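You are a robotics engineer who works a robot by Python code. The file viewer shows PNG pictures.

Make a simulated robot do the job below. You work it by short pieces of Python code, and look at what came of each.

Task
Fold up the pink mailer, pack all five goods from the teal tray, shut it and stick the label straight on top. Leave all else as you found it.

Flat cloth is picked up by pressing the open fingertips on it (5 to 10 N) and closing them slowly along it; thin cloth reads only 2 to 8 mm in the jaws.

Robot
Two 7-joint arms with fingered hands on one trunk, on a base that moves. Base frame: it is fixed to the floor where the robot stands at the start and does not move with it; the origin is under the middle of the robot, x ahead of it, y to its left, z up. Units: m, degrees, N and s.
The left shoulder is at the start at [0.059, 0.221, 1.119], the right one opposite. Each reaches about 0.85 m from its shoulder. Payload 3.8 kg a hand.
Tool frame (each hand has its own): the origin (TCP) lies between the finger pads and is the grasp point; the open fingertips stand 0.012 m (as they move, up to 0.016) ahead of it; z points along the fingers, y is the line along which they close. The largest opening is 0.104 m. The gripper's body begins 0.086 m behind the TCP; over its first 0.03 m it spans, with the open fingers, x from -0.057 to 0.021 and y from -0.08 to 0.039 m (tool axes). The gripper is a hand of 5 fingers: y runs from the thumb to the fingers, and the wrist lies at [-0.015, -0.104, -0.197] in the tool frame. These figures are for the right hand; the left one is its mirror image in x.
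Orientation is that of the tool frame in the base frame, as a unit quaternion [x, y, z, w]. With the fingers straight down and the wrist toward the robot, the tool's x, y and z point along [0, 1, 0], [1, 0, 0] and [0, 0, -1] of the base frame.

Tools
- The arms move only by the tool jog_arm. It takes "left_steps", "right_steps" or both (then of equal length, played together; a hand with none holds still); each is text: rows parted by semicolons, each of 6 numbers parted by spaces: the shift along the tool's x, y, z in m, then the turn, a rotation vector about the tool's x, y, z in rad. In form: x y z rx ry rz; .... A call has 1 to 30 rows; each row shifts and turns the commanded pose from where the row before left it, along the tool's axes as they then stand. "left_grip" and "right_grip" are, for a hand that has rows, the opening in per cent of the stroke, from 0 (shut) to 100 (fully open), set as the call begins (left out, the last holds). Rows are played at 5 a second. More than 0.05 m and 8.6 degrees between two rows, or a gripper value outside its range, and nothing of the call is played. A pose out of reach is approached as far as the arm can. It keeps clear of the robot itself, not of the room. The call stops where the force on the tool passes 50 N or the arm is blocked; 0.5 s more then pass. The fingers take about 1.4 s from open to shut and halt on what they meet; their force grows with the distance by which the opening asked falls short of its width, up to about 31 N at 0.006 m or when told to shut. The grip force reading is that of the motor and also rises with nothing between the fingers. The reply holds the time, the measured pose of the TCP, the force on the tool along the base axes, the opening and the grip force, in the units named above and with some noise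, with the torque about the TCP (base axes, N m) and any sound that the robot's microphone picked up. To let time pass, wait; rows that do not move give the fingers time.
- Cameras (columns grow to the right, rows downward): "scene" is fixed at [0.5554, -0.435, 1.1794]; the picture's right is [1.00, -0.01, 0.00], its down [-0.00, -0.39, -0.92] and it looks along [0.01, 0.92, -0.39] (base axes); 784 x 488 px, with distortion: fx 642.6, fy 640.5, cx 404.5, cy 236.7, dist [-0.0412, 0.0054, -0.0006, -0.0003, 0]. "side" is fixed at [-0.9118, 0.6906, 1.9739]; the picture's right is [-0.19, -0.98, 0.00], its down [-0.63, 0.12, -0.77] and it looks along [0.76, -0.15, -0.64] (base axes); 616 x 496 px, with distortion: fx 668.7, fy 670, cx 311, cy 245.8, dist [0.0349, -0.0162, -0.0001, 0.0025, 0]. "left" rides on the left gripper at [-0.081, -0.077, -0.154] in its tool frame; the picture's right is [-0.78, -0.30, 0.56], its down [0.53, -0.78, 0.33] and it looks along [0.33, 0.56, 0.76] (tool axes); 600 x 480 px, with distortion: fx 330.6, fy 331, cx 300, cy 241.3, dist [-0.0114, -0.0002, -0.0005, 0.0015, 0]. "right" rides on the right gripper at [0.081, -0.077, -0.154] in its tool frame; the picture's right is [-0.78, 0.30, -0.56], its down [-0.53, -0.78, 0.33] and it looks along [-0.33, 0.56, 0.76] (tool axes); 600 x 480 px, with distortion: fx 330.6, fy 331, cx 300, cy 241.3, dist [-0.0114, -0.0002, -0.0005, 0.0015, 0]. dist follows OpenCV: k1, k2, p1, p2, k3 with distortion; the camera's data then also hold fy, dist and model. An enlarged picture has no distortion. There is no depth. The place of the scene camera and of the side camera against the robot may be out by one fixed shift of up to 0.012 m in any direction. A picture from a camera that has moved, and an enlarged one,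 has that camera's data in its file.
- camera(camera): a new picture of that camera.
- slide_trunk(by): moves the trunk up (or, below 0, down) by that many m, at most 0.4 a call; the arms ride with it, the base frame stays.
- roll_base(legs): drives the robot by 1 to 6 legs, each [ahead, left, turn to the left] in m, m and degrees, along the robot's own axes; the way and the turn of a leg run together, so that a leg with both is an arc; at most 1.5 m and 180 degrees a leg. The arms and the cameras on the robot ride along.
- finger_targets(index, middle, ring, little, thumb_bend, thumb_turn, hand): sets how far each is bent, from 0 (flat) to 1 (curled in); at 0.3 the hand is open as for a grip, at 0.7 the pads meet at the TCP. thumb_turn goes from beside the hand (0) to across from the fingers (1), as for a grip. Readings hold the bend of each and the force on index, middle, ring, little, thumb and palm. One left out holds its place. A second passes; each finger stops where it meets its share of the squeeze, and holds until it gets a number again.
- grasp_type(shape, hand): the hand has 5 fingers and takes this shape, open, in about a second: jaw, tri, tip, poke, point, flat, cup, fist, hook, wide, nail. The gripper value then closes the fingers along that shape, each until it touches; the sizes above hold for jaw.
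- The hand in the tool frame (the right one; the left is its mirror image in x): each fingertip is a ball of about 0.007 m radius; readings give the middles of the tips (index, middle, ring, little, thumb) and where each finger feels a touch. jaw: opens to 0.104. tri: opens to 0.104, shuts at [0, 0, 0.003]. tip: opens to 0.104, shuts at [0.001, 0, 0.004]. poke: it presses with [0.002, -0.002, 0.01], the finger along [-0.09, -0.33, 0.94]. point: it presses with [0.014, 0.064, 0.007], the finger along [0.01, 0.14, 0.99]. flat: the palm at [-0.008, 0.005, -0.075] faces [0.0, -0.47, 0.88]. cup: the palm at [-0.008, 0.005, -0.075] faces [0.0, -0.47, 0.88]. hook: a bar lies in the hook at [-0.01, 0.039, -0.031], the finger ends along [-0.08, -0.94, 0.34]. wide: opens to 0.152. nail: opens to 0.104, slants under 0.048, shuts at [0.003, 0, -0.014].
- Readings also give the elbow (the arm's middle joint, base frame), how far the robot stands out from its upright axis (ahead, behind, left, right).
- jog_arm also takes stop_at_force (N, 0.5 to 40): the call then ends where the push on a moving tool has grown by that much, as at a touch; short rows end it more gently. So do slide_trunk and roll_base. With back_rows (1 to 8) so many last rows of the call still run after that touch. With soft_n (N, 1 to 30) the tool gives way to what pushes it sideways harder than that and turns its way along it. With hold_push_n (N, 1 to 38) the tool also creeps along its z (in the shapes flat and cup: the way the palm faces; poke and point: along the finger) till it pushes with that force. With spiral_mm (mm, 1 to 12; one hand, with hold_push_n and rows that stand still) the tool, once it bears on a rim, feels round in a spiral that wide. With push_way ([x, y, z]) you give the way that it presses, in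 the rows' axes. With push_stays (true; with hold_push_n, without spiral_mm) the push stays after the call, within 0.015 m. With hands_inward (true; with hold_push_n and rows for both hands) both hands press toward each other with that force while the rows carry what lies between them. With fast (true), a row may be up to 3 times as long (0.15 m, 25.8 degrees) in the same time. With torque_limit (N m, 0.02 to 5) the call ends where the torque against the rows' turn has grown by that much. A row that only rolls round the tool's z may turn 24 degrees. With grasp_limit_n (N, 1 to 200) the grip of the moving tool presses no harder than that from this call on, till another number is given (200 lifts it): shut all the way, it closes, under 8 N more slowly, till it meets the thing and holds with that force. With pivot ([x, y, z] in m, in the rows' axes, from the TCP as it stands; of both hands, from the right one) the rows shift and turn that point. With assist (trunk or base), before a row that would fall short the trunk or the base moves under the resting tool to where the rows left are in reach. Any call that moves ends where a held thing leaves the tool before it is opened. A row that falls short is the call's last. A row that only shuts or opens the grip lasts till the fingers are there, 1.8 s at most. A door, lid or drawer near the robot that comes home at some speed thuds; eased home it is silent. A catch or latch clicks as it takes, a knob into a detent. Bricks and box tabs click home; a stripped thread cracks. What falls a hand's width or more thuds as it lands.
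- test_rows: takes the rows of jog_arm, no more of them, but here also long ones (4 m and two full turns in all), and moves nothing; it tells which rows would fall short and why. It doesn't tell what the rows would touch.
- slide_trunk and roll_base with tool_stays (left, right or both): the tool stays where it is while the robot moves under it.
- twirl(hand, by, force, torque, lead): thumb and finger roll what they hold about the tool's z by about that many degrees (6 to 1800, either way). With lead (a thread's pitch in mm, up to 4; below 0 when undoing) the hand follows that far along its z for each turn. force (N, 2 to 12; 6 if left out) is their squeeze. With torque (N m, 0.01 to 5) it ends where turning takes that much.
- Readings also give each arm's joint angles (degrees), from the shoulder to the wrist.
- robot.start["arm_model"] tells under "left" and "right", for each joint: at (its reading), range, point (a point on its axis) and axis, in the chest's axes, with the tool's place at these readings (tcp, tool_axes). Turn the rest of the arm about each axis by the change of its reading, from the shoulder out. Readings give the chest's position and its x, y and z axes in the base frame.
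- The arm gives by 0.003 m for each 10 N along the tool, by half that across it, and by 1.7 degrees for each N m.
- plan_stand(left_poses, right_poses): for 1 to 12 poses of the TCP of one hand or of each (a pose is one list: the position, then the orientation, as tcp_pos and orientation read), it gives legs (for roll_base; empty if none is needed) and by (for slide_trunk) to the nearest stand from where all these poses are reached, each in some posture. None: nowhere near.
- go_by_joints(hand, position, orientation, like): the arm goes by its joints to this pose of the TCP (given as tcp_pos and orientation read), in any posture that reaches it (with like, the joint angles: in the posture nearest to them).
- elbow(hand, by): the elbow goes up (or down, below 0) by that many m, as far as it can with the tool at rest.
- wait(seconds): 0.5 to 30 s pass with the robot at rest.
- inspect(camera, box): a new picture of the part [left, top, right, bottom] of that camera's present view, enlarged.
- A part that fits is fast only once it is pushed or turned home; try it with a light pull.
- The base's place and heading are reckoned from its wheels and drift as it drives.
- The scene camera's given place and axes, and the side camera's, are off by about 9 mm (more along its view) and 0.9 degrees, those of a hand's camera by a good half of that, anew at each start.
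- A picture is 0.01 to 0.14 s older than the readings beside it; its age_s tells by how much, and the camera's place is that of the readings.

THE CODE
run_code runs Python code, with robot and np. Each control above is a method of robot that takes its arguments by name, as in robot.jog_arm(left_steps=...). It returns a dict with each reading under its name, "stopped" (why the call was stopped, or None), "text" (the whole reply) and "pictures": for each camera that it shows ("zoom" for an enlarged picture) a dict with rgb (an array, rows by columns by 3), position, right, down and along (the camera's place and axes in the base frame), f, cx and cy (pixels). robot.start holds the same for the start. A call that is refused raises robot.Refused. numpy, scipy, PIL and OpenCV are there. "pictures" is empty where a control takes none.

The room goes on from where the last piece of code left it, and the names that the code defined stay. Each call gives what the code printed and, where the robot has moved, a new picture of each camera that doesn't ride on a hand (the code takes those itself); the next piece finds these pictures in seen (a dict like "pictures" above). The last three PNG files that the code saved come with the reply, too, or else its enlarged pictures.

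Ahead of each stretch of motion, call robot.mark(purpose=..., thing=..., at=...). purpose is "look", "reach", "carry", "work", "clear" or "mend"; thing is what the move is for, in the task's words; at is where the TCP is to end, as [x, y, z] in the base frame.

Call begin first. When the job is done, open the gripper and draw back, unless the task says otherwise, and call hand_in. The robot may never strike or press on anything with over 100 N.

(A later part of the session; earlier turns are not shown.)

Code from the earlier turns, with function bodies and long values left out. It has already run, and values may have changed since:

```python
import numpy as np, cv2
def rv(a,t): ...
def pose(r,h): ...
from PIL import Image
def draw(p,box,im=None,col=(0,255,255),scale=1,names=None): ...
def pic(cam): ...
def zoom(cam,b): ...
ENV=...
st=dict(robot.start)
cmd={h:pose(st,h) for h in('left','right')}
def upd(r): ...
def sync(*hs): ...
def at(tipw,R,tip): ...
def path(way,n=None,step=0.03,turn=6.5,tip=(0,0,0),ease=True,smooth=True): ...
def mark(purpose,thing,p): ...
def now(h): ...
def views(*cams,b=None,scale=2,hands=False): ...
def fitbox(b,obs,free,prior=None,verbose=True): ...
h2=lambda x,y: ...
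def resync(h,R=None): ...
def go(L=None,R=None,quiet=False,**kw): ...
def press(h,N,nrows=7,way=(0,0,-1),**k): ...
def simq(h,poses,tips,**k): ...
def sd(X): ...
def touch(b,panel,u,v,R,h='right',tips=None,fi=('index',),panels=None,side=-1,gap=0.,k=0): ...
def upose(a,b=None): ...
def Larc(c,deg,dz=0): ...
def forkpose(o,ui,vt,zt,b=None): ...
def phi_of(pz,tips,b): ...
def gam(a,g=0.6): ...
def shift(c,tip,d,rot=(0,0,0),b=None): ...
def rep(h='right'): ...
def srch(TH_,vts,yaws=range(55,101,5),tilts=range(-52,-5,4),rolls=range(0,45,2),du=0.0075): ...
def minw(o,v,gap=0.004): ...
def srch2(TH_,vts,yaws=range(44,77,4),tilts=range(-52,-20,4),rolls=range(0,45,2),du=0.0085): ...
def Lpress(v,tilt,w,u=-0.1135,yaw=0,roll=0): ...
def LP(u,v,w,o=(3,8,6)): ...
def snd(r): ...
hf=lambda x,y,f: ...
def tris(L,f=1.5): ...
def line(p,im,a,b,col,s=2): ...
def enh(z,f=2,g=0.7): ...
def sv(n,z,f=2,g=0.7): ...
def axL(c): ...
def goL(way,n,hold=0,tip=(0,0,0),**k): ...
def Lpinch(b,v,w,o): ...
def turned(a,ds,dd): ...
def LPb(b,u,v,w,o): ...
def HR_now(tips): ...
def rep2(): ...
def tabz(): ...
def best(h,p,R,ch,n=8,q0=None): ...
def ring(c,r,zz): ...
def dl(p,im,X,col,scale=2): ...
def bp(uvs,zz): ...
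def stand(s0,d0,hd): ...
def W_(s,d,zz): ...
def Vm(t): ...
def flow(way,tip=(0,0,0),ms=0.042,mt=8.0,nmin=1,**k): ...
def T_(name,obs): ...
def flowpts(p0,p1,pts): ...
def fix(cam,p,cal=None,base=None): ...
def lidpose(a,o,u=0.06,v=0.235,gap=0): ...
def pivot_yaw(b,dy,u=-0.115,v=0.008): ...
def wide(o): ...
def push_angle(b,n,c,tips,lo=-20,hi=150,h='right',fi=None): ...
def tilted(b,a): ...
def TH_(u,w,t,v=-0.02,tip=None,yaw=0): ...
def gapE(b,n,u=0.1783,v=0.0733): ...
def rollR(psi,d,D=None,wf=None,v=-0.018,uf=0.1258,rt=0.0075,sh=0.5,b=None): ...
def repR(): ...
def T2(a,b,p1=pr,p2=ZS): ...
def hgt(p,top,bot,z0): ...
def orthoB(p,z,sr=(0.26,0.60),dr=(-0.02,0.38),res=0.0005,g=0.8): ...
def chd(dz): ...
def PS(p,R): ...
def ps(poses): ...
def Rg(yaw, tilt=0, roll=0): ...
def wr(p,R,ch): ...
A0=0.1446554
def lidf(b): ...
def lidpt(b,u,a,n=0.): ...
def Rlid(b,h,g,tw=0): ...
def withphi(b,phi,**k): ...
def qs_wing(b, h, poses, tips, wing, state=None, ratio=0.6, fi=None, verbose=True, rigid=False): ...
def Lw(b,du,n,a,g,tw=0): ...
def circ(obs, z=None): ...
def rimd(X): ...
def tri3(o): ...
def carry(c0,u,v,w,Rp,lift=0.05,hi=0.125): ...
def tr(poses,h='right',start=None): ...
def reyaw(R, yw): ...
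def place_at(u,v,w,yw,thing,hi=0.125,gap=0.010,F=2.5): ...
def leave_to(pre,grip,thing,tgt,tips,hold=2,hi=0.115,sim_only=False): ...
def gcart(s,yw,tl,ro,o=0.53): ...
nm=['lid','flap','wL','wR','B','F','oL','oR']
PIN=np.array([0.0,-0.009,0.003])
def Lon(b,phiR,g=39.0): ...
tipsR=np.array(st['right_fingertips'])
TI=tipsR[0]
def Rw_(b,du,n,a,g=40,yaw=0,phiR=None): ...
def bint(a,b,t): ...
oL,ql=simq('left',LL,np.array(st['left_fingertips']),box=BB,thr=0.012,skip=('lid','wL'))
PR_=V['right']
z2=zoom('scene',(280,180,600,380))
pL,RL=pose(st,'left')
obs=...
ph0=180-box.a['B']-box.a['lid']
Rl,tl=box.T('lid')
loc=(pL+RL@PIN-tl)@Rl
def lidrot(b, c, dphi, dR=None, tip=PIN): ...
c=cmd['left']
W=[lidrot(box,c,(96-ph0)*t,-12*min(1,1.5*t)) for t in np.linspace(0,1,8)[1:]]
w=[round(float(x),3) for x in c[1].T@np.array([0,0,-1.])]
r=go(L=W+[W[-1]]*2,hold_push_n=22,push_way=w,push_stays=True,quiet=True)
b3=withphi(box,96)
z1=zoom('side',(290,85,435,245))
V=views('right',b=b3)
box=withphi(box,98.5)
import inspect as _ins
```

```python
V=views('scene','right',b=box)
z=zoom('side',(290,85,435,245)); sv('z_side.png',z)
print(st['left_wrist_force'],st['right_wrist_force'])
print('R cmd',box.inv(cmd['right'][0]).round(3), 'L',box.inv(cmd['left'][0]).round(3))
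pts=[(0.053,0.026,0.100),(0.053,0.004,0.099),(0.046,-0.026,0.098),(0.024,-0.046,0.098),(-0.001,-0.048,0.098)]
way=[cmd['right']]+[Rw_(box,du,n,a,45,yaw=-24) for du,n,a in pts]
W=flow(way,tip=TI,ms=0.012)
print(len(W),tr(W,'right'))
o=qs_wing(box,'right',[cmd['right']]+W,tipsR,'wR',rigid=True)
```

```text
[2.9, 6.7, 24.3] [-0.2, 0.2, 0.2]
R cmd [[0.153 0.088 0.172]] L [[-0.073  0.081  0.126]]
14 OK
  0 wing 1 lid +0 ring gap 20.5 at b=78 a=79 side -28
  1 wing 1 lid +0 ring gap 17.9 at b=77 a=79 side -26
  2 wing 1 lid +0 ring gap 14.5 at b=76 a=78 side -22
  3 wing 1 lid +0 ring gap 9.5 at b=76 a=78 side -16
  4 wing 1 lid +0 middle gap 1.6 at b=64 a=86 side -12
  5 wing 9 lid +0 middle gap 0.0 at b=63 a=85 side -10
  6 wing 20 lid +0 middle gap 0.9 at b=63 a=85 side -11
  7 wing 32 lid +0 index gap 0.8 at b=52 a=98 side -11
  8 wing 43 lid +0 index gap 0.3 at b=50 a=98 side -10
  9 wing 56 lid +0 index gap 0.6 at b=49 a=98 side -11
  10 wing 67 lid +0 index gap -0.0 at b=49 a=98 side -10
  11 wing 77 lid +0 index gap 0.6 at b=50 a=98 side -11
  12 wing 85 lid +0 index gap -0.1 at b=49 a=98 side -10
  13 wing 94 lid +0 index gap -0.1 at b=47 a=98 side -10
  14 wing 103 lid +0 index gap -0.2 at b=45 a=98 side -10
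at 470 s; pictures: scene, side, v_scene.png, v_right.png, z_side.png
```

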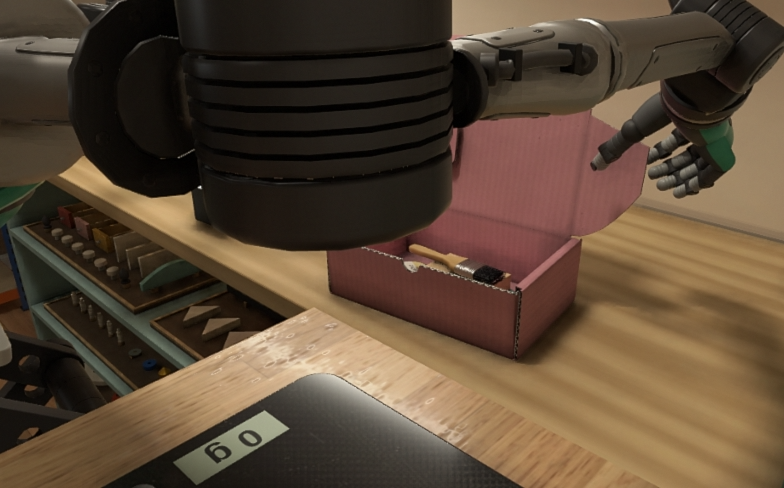

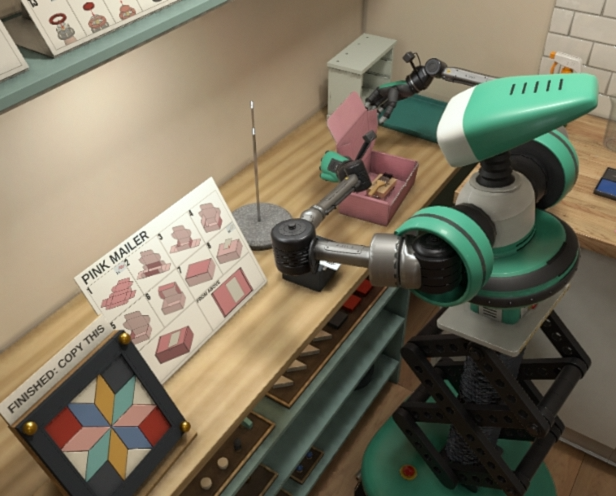

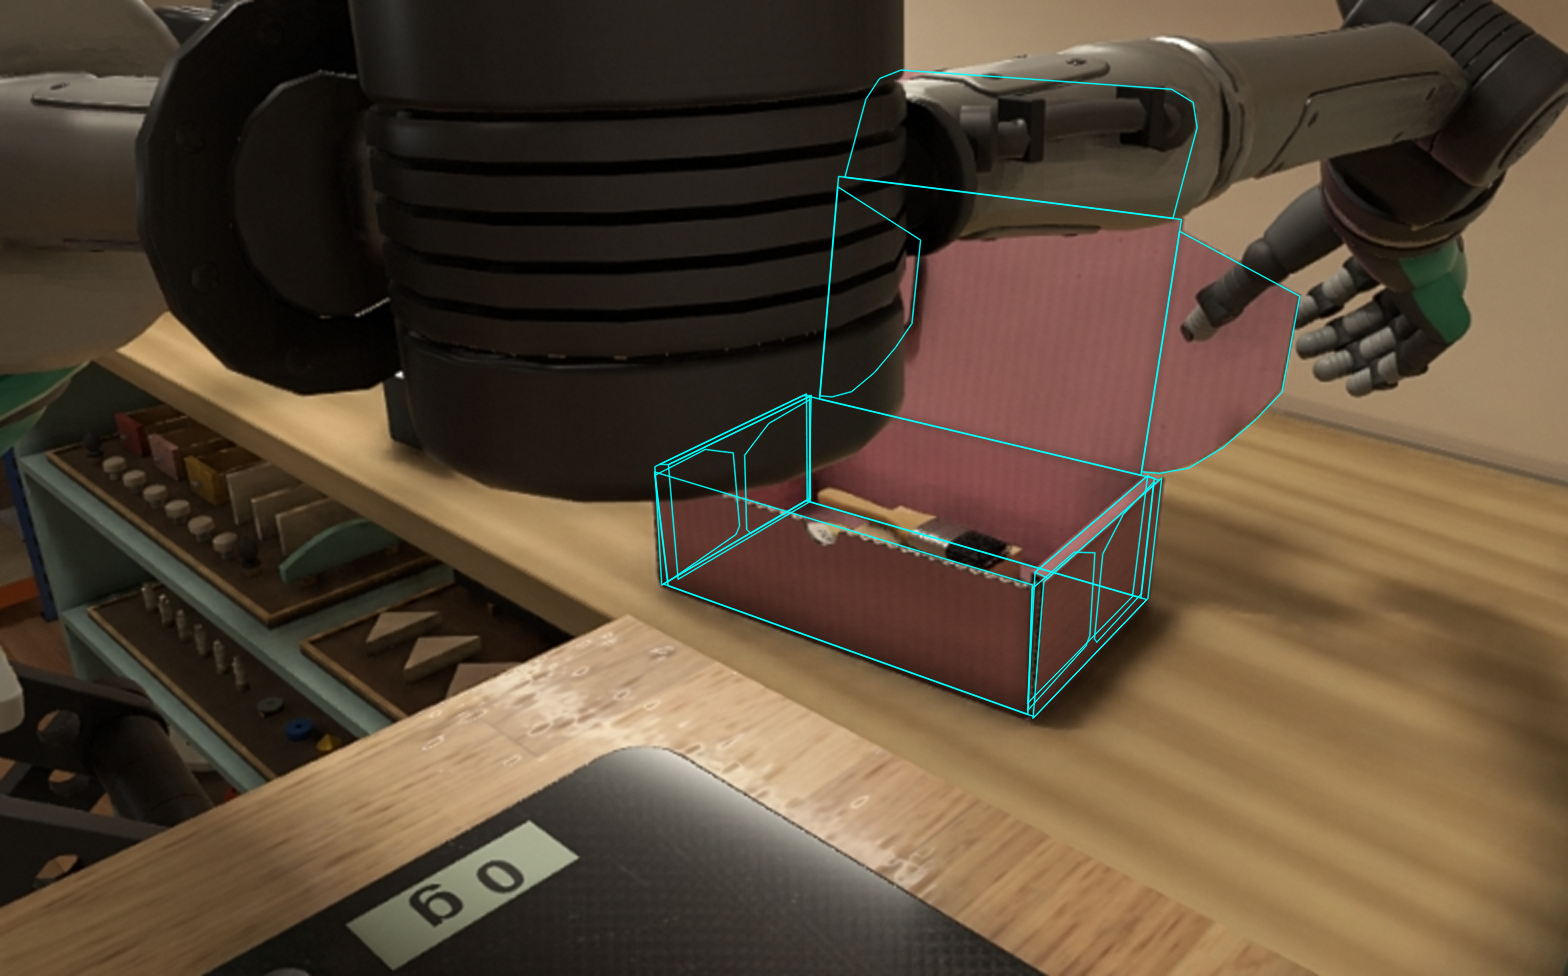

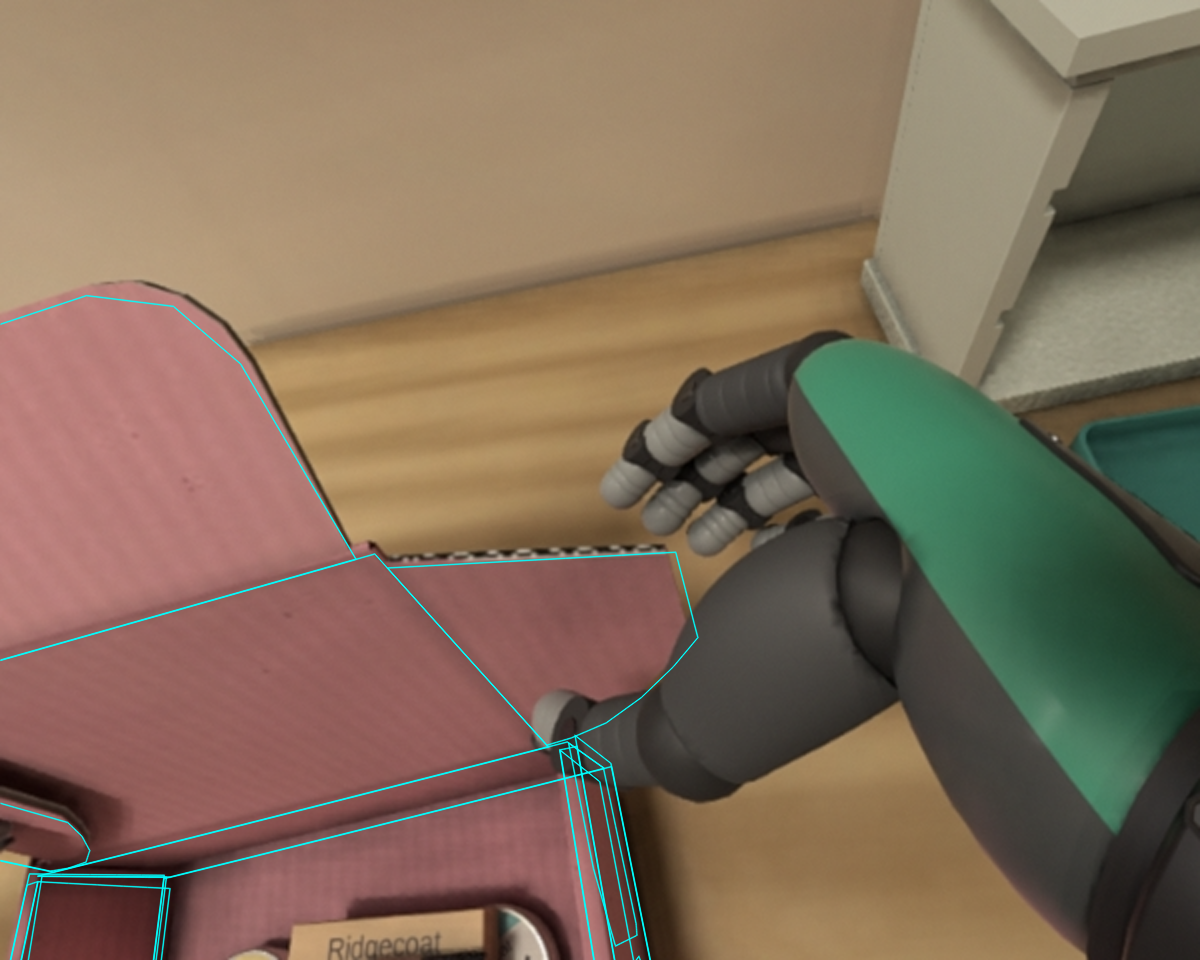

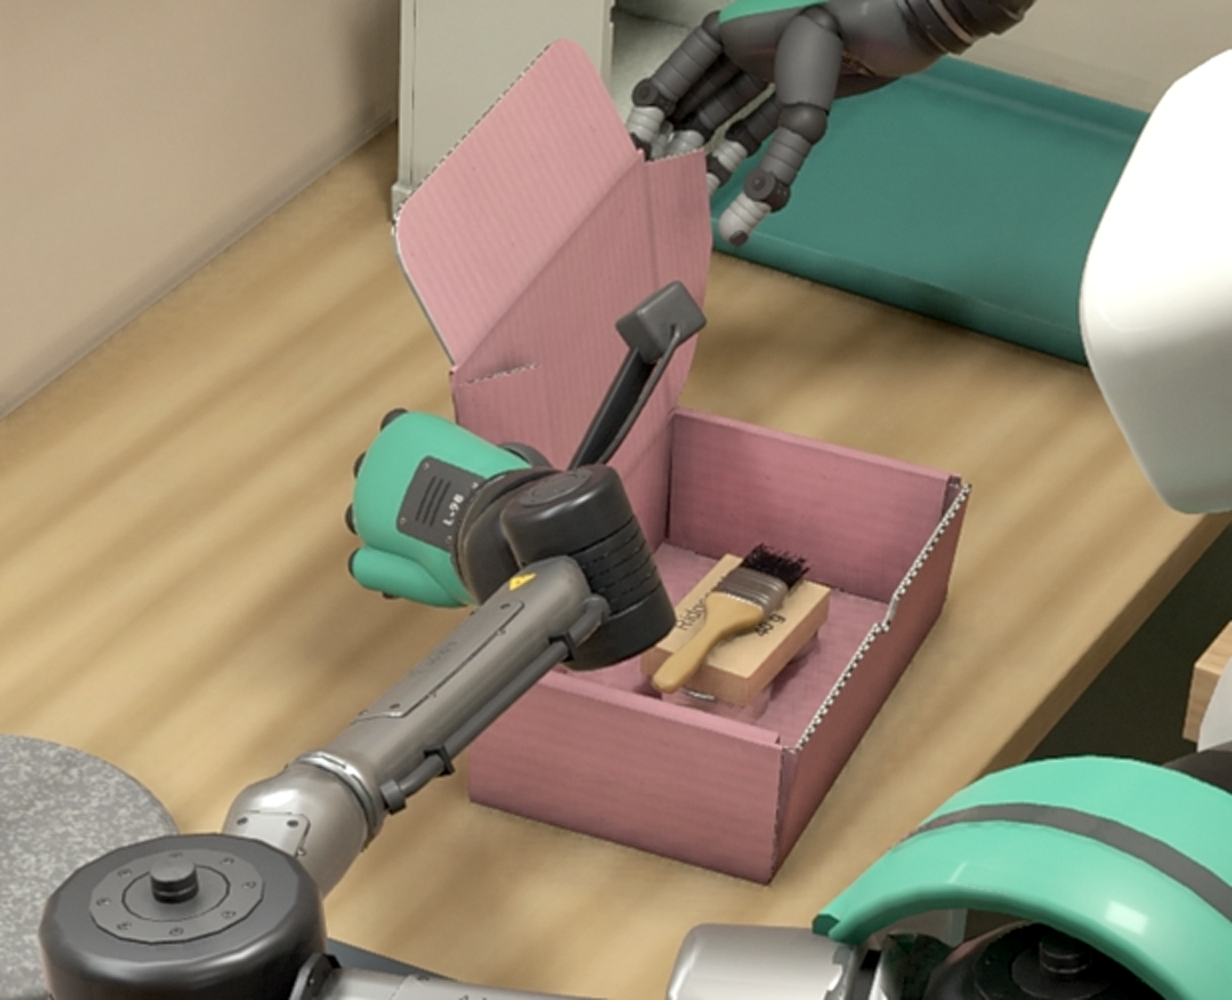

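```python
mark('work','right wing of the pink mailer',W[-1][0])
r=go(R=W[:9])
print(st['left_wrist_force'],st['right_wrist_force'])
V=views('scene','right',b=box.copy(wR=50))
z=zoom('side',(290,85,435,245)); sv('z_side.png',z)
```

```text
t 472.2 stopped: None
  left {'tcp_pos': [0.6076, 0.3123, 0.9554], 'wrist_force': [-0.9, 5.7, 23.5], 'torque': [0.11, -0.16, -0.18], 'width': 0.0001, 'finger forces': [18.0, 11.2, 2.6, 0.0, 31.0, 0.0]}
  right {'tcp_pos': [0.7412, 0.1318, 0.9961], 'wrist_force': [2.3, 0.0, 1.3], 'torque': [0.02, 0.01, -0.02], 'width': 0.0585, 'finger forces': [2.1, 0.2, 0.0, 0.1, 0.0, 0.0]}
  + left_still pressing with 22
  + left_touch [[-0.0079, 0.0012, 0.0044], [0.0094, -0.0029, 0.0051], [0.0262, -0.006, -0.0028], None, [-0.0085, -0.0071, 0.0006]]
  + right_touch [[0.0067, 0.0324, 0.0055], None, None, None, None]
  + right joints allow a turn about the tool's z of [120.0, -10.0]
  err right [ 1.4 -4.4 -7.9] 0.8 elbow [0.4961, -0.2587, 1.1245] [107.0, 88.3, -94.9, 95.4, -59.5, 50.5, -154.4]
[-0.9, 5.7, 23.5] [2.3, 0.0, 1.3]
at 472 s; pictures: scene, side, v_scene.png, v_right.png, z_side.png
```

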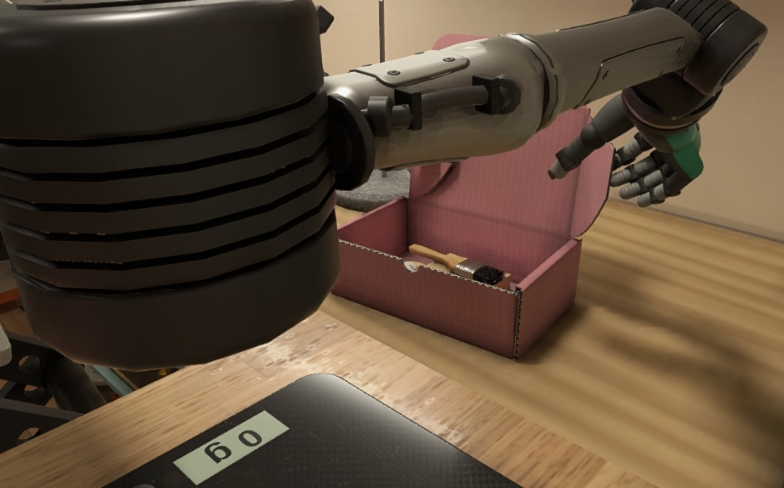

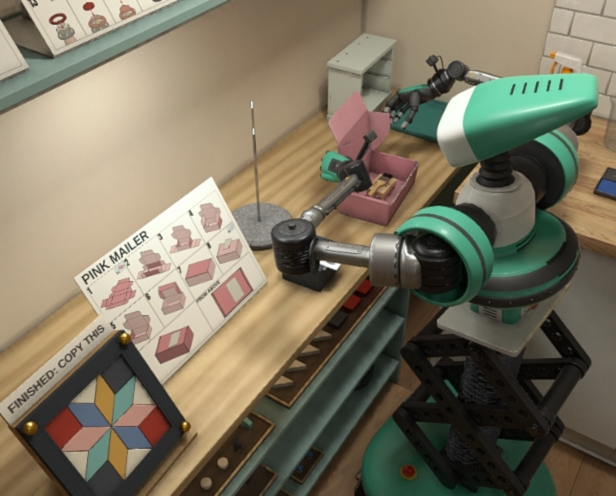

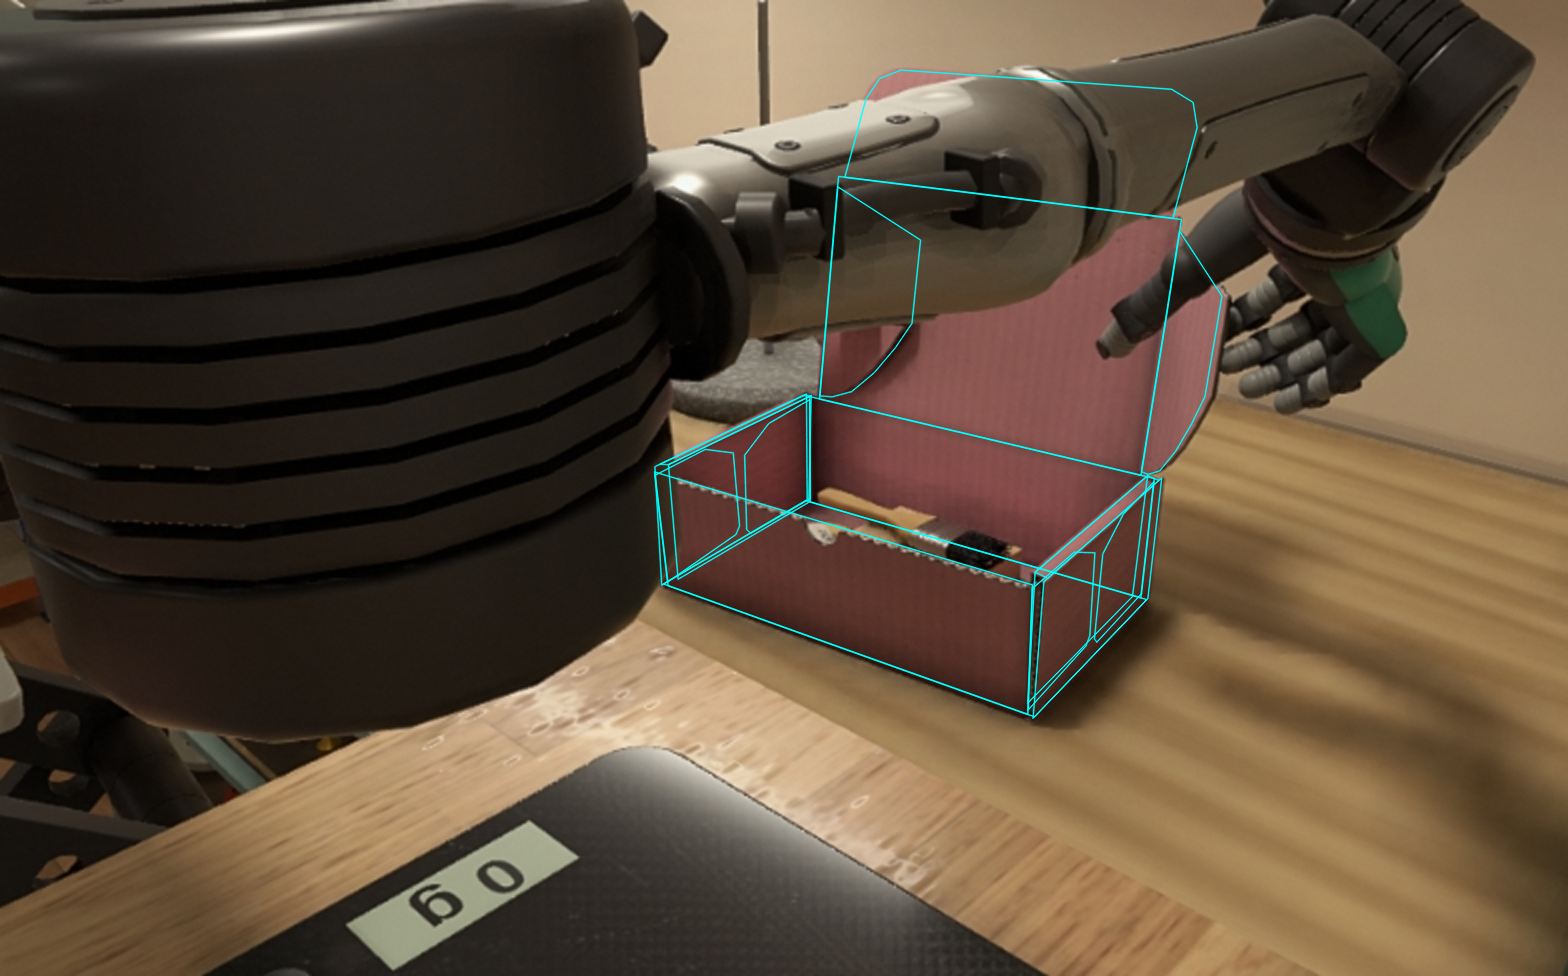

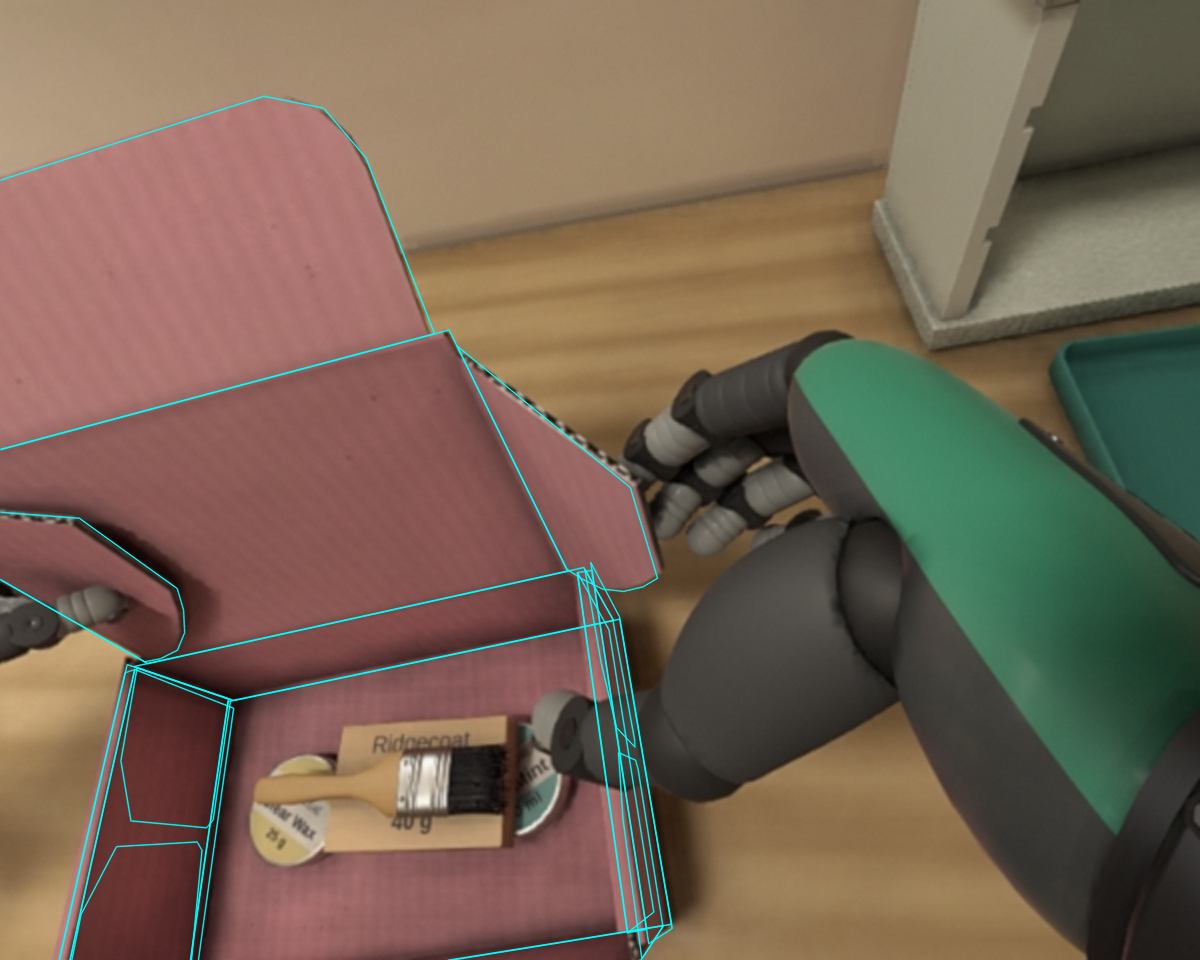

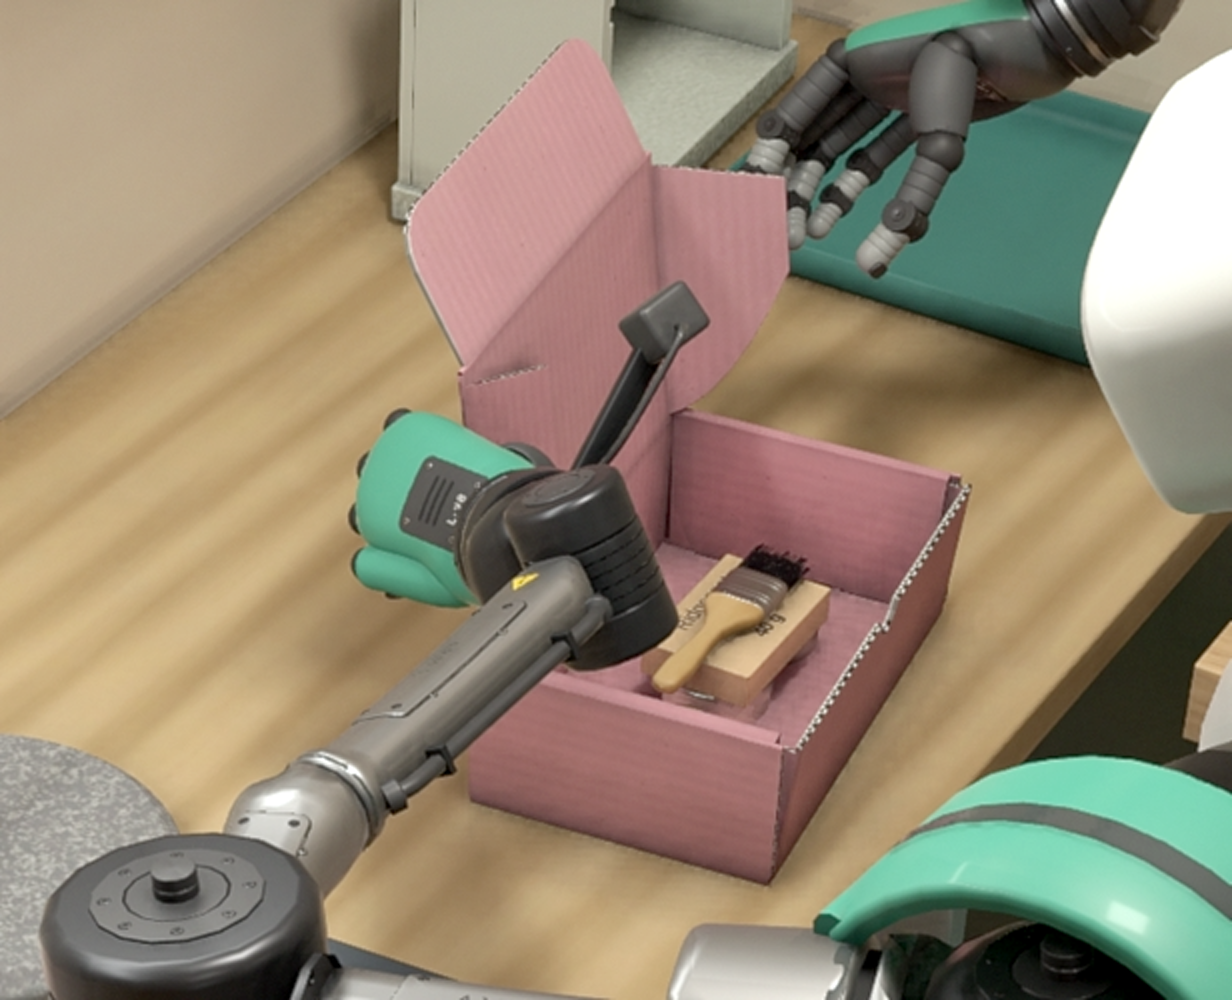

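```python
p,Rm=pose(st,'right'); F=np.array(st['right_wrist_force'])
box=withphi(box,97.3,wR=48)
def inlid(b,x):
    R,t=b.T('lid'); L=(np.array(x)-t)@R; return np.array([L[0],L[1]-A0,-L[2]-0.0015])
print('index tip in lid frame (u,a,n)',inlid(box,p+Rm@TI).round(4),' cmd ',inlid(box,cmd['right'][0]+cmd['right'][1]@TI).round(4))
print(st.keys())
print(st.get('chest'), r['text'])
```

```text
index tip in lid frame (u,a,n) [ 0.147   0.0911 -0.0359]  cmd  [ 0.1428  0.099  -0.0341]
dict_keys(['stopped', 'text', 't', 'left_tcp_pos', 'left_orientation', 'left_wrist_force', 'left_torque', 'left_width', 'left_grip_force', 'left_shape', 'left_bend', 'left_finger forces', 'left_fingertips', 'left_joint angles', 'left_elbow', 'right_tcp_pos', 'right_orientation', 'right_wrist_force', 'right_torque', 'right_width', 'right_grip_force', 'right_shape', 'right_bend', 'right_finger forces', 'right_fingertips', 'right_joint angles', 'right_elbow', 'trunk travel left (down, up)', 'robot x, y, heading', 'stands out', 'chest position', 'chest axes', 'pictures', 'arm_model', 'left_mean force', 'right_mean force', "left joints allow a turn about the tool's z of", "right joints allow a turn about the tool's z of", 'left_touch', 'right_touch', 'left_still pressing with', 'heard', 'stopped in row 4 (right hand)', 'stopped in row 3 (right hand)', 'stopped in row 5 (right hand)', 'right_still pressing with'])
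None t: 472.2
left_tcp_pos: [0.6076, 0.3123, 0.9554]
left_orientation: [0.33, 0.837, -0.096, 0.425]
left_wrist_force: [-0.9, 5.7, 23.5]
left_still pressing with: 22
left_torque: [0.11, -0.16, -0.18]
left_width: 0.0001
left_grip_force: 31.1
left_shape: jaw
left_bend: [0.68, 0.71, 0.72, 0.72, 0.63, 0.97]
left_finger forces: [18.0, 11.2, 2.6, 0.0, 31.0, 0.0]
left_fingertips: [[-0.0069, 0.0048, 0.0057], [0.0111, 0.0022, 0.0053], [0.0273, -0.0012, -0.001], [0.0419, 0.0011, -0.0129], [-0.0091, -0.0106, 0.0004]]
left_touch: [[-0.0079, 0.0012, 0.0044], [0.0094, -0.0029, 0.0051], [0.0262, -0.006, -0.0028], -, [-0.0085, -0.0071, 0.0006]]
left_joint angles: [90.6, 24.6, -91.8, 106.8, 20.0, -52.8, 132.2]
left_elbow: [0.1529, 0.5296, 1.0754]
right_tcp_pos: [0.7412, 0.1318, 0.9961]
right_orientation: [0.489, 0.781, 0.138, -0.363]
right_wrist_force: [2.3, 0.0, 1.3]
right_torque: [0.02, 0.01, -0.02]
right_width: 0.0585
right_grip_force: 0.1
right_shape: jaw
right_bend: [0.46, 0.49, 0.48, 0.48, 0.48, 1.0]
right_finger forces: [2.1, 0.2, 0.0, 0.1, 0.0, 0.0]
right_fingertips: [[0.0054, 0.0369, 0.0051], [-0.0111, 0.0338, 0.0031], [-0.0271, 0.0362, -0.0004], [-0.0427, 0.0385, -0.0115], [0.0, -0.0378, 0.003]]
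right_touch: [[0.0067, 0.0324, 0.0055], -, -, -, -]
right_joint angles: [107.0, 88.3, -94.9, 95.4, -59.5, 50.5, -154.4]
right_elbow: [0.4961, -0.2587, 1.1245]
right joints allow a turn about the tool's z of: [120.0, -10.0]
trunk travel left (down, up): [-0.201, 0.256]
robot x, y, heading: [0.0969, 0.0693, 39.4]
stands out: [0.6, 0.344, 0.371, 0.564]
chest position: [0.1084, 0.0854, 1.1275]
chest axes: [[0.7595, 0.6282, -0.1689], [-0.6375, 0.7704, -0.0011], [0.1295, 0.1085, 0.9856]]
at 472 s; pictures: none, as the robot has not moved
```

```python
cmd['right']=(p-F*0.0004,cmd['right'][1])
Rr=cmd['right'][1]
def Ri(b,du,n,a,R=None): return at(lidpt(b,0.107+du,a,n),Rr if R is None else R,TI)
way=[cmd['right'],Ri(box,0.021,-0.048,0.093),Ri(box,-0.002,-0.049,0.095)]
W=flow(way,tip=TI,ms=0.011)
print(len(W),tr(W,'right'))
o=qs_wing(box,'right',[cmd['right']]+W,tipsR,'wR',rigid=True)
SL=now('left')
_=simq('right',W,tipsR,box=o[1:],other=SL,skip=('wR',))
```

```text
5 OK
  0 wing 53 lid +0 index gap 0.1 at b=51 a=90 side -10
  1 wing 62 lid +0 index gap 0.6 at b=50 a=91 side -11
  2 wing 72 lid +0 index gap -0.0 at b=50 a=93 side -10
  3 wing 84 lid +0 index gap 0.3 at b=50 a=94 side -10
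  4 wing 95 lid +0 index gap -0.1 at b=48 a=94 side -10
  5 wing 105 lid +0 index gap 0.4 at b=46 a=95 side -10
   4   ('q', [108.0, 91.0, -94.0, 105.0, -65.0, 49.0, -146.0], 'elb', [0.17, -0.46, 0.3])
at 472 s; pictures: scene, side
```

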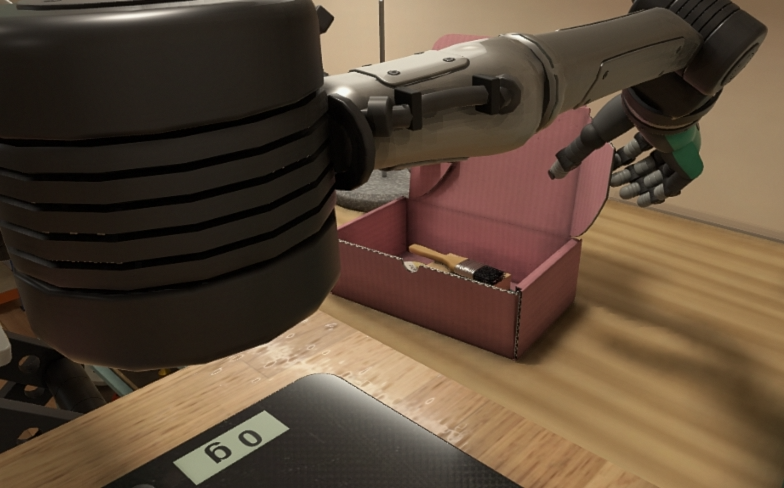

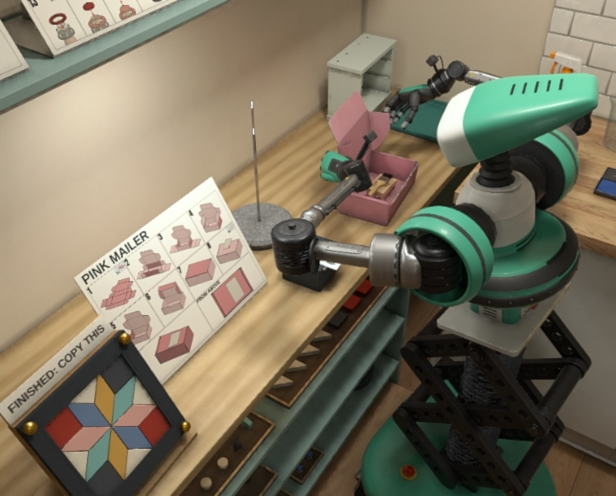

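```python
r=go(R=W)
print(st['left_wrist_force'],st['right_wrist_force'])
V=views('scene','right',b=box.copy(wR=102))
z=zoom('side',(290,85,435,245)); sv('z_side.png',z)
```

```text
t 473.6 stopped: None
  left {'tcp_pos': [0.6084, 0.3136, 0.9564], 'wrist_force': [-0.4, 7.4, 23.7], 'torque': [0.0, -0.15, -0.17], 'width': 0.0001, 'finger forces': [19.3, 10.8, 2.1, 0.1, 30.3, 0.0]}
  right {'tcp_pos': [0.6996, 0.1453, 1.0022], 'wrist_force': [1.6, -1.8, -0.5], 'torque': [-0.03, 0.0, -0.09], 'width': 0.0564, 'finger forces': [2.0, 0.0, 0.0, 0.1, 0.0, 0.1]}
  + left_still pressing with 22
  + left_touch [[-0.0073, 0.0018, 0.0045], [0.0101, -0.0033, 0.0047], [0.0261, -0.0059, -0.0024], None, [-0.009, -0.0062, 0.0009]]
  + right_touch [[0.0108, 0.037, 0.0114], None, None, None, None]
  + right joints allow a turn about the tool's z of [140.0, -10.0]
  err right [-0.6 -0.9  0.2] 0.7 elbow [0.4842, -0.2737, 1.1216] [106.8, 91.7, -93.2, 105.7, -65.1, 48.8, -145.5]
[-0.4, 7.4, 23.7] [1.6, -1.8, -0.5]
at 474 s; pictures: scene, side, v_scene.png, v_right.png, z_side.png
```

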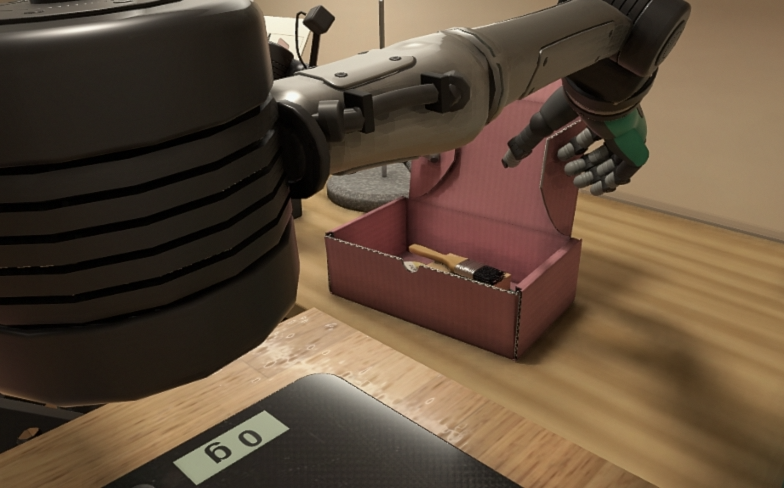

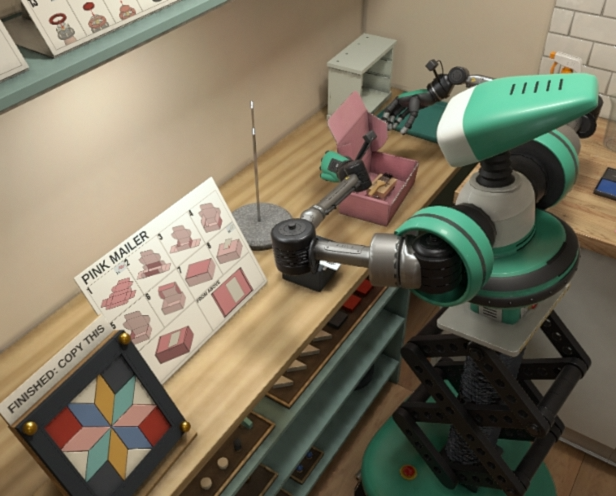

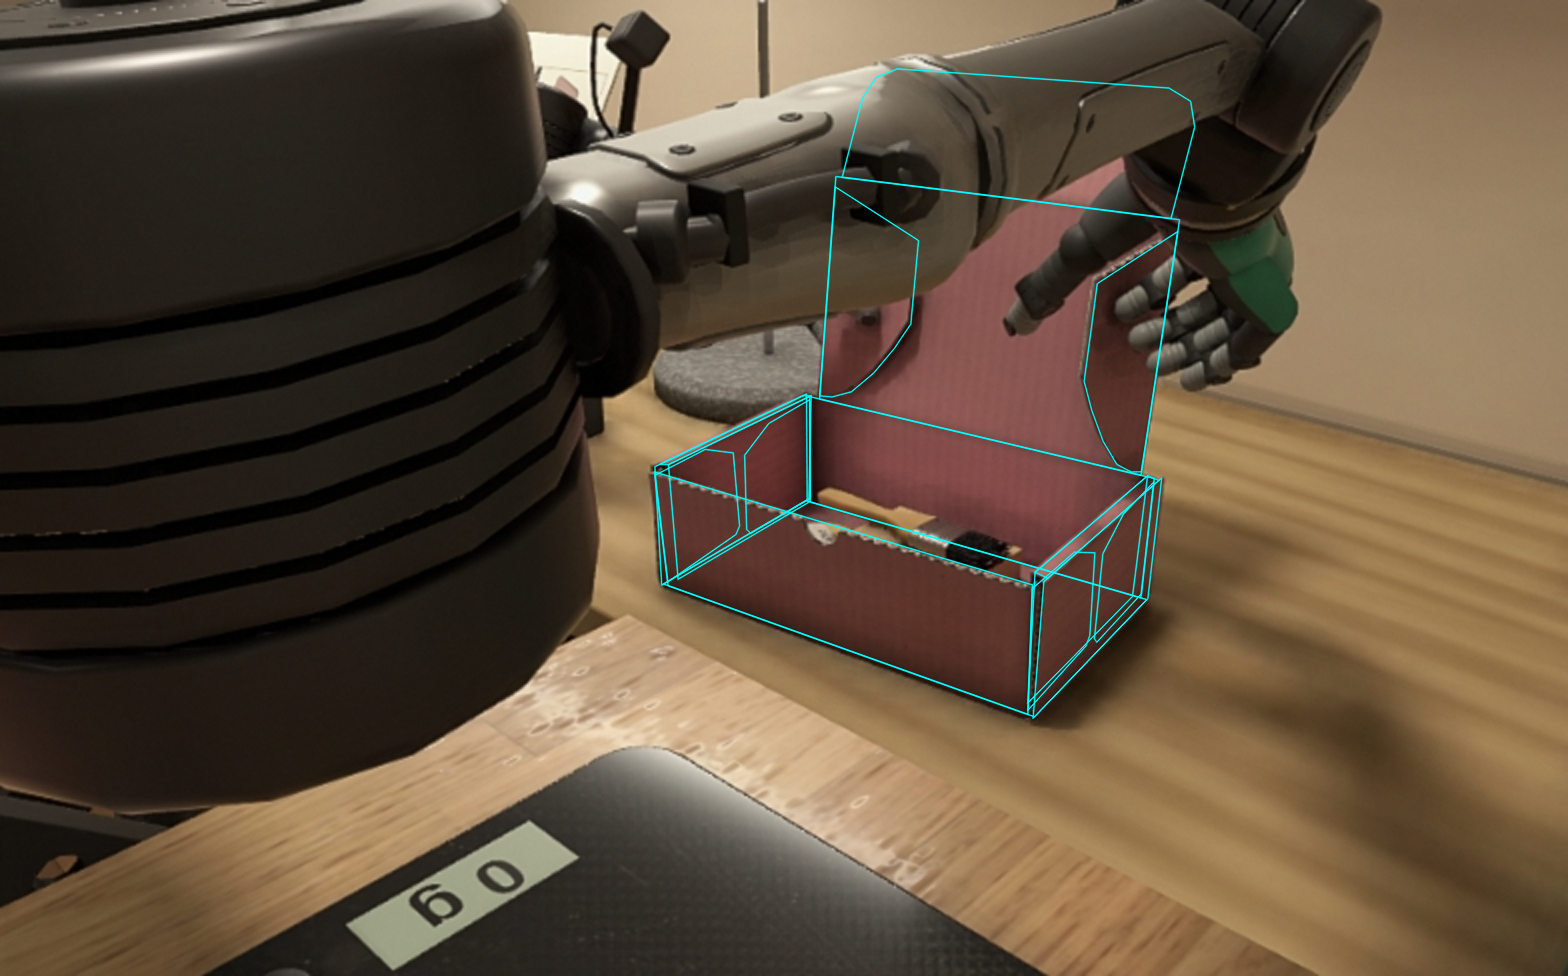

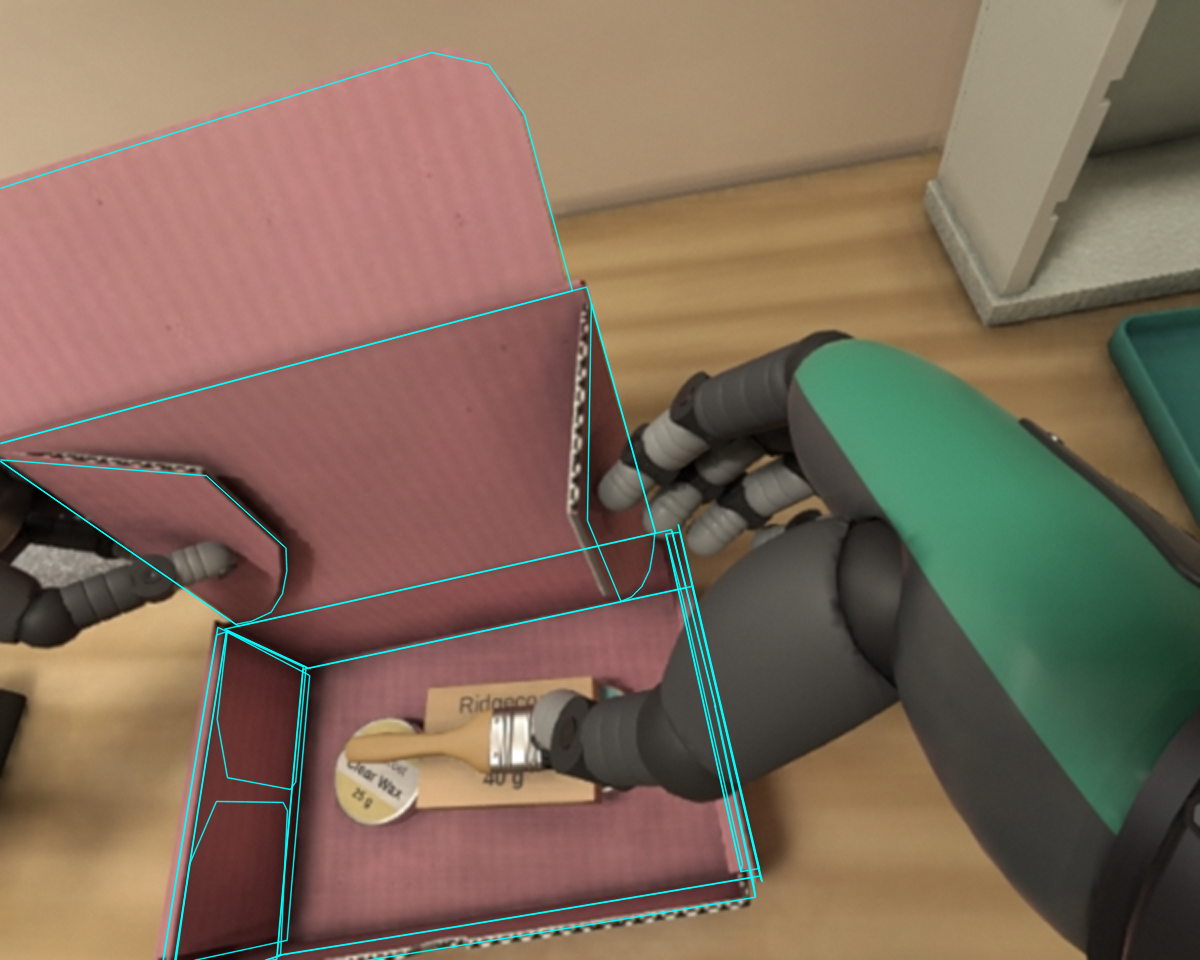

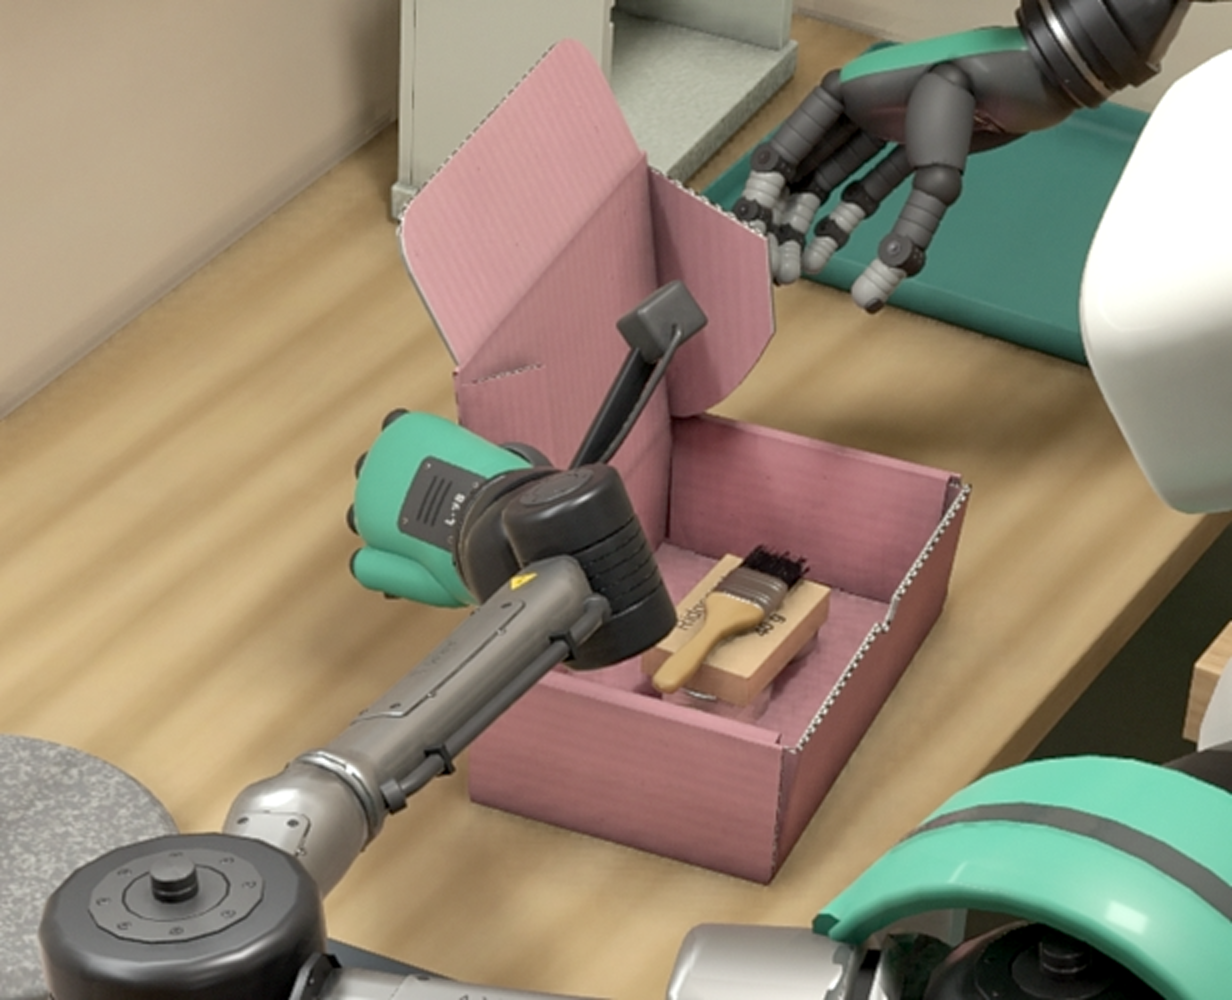

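```python
box=withphi(box,98.3,wR=105)
pL,RL=pose(st,'left'); FL=np.array(st['left_wrist_force']); print('FL box',(box.R.T@FL).round(1))
pR,RR=pose(st,'right')
print('pinch lid frame',inlid(box,pL+RL@PIN).round(4),'loc',loc, 'R idx',inlid(box,pR+RR@TI).round(4))
tipsL=np.array(st['left_fingertips'])
phi0=98.3
def planL(phi,lead_end=6,phiE=47):
    f=(phi0-phi)/(phi0-phiE)
    return lidrot(box,(pL,RL),phi-phi0,dR=(phi-phi0)+f*(14-lead_end))
phis=np.linspace(phi0,47,11)[1:]
BL=[withphi(box,f) for f in phis]
PL=[planL(f) for f in phis]
PR=[Ri(b,-0.002+0.001*i/9,-0.049+0.006*i/9,0.095+0.003*i/9) for i,b in enumerate(BL)]
print(tr(PL,'left'),tr(PR,'right'))
print('L'); oL,qL=simq('left',PL,tipsL,box=BL,skip=('lid','wL'),thr=0.02)
print('R'); oR,qR=simq('right',PR,tipsR,box=BL,other=oL,skip=('wR',),thr=0.02)
print([push_angle(b,'wR',c,tipsR) for b,c in zip(BL,PR)])
print(ENV if not callable(ENV) else '')
```

```text
FL box [-4.7  5.7 23.7]
pinch lid frame [-0.0736  0.0551 -0.0072] loc [-0.0723  0.2001  0.0043] R idx [ 0.1053  0.0945 -0.0519]
OK OK
L
Traceback (most recent call last):
  File "code341", line 15, in <module>
    print('L'); oL,qL=simq('left',PL,tipsL,box=BL,skip=('lid','wL'),thr=0.02)
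                      ~~~~^^^^^^^^^^^^^^^^^^^^^^^^^^^^^^^^^^^^^^^^^^^^^^^^^^^
  File "code69", line 12, in simq
    S=hand_spheres(h,tips); ch=k.pop('chest',None) or chest_of(st); qq=k.pop('q0',None)
  File "code83", line 9, in hand_spheres
    hgt=np.sqrt(max((FL[i]/2)**2-(L/2)**2,0))*0.85; pip=(m+t)/2+nrm*hgt; dip=(pip+t)/2+nrm*hgt*0.25
                     ~~^^^
IndexError: index 3 is out of bounds for axis 0 with size 3
at 474 s; pictures: scene, side
```

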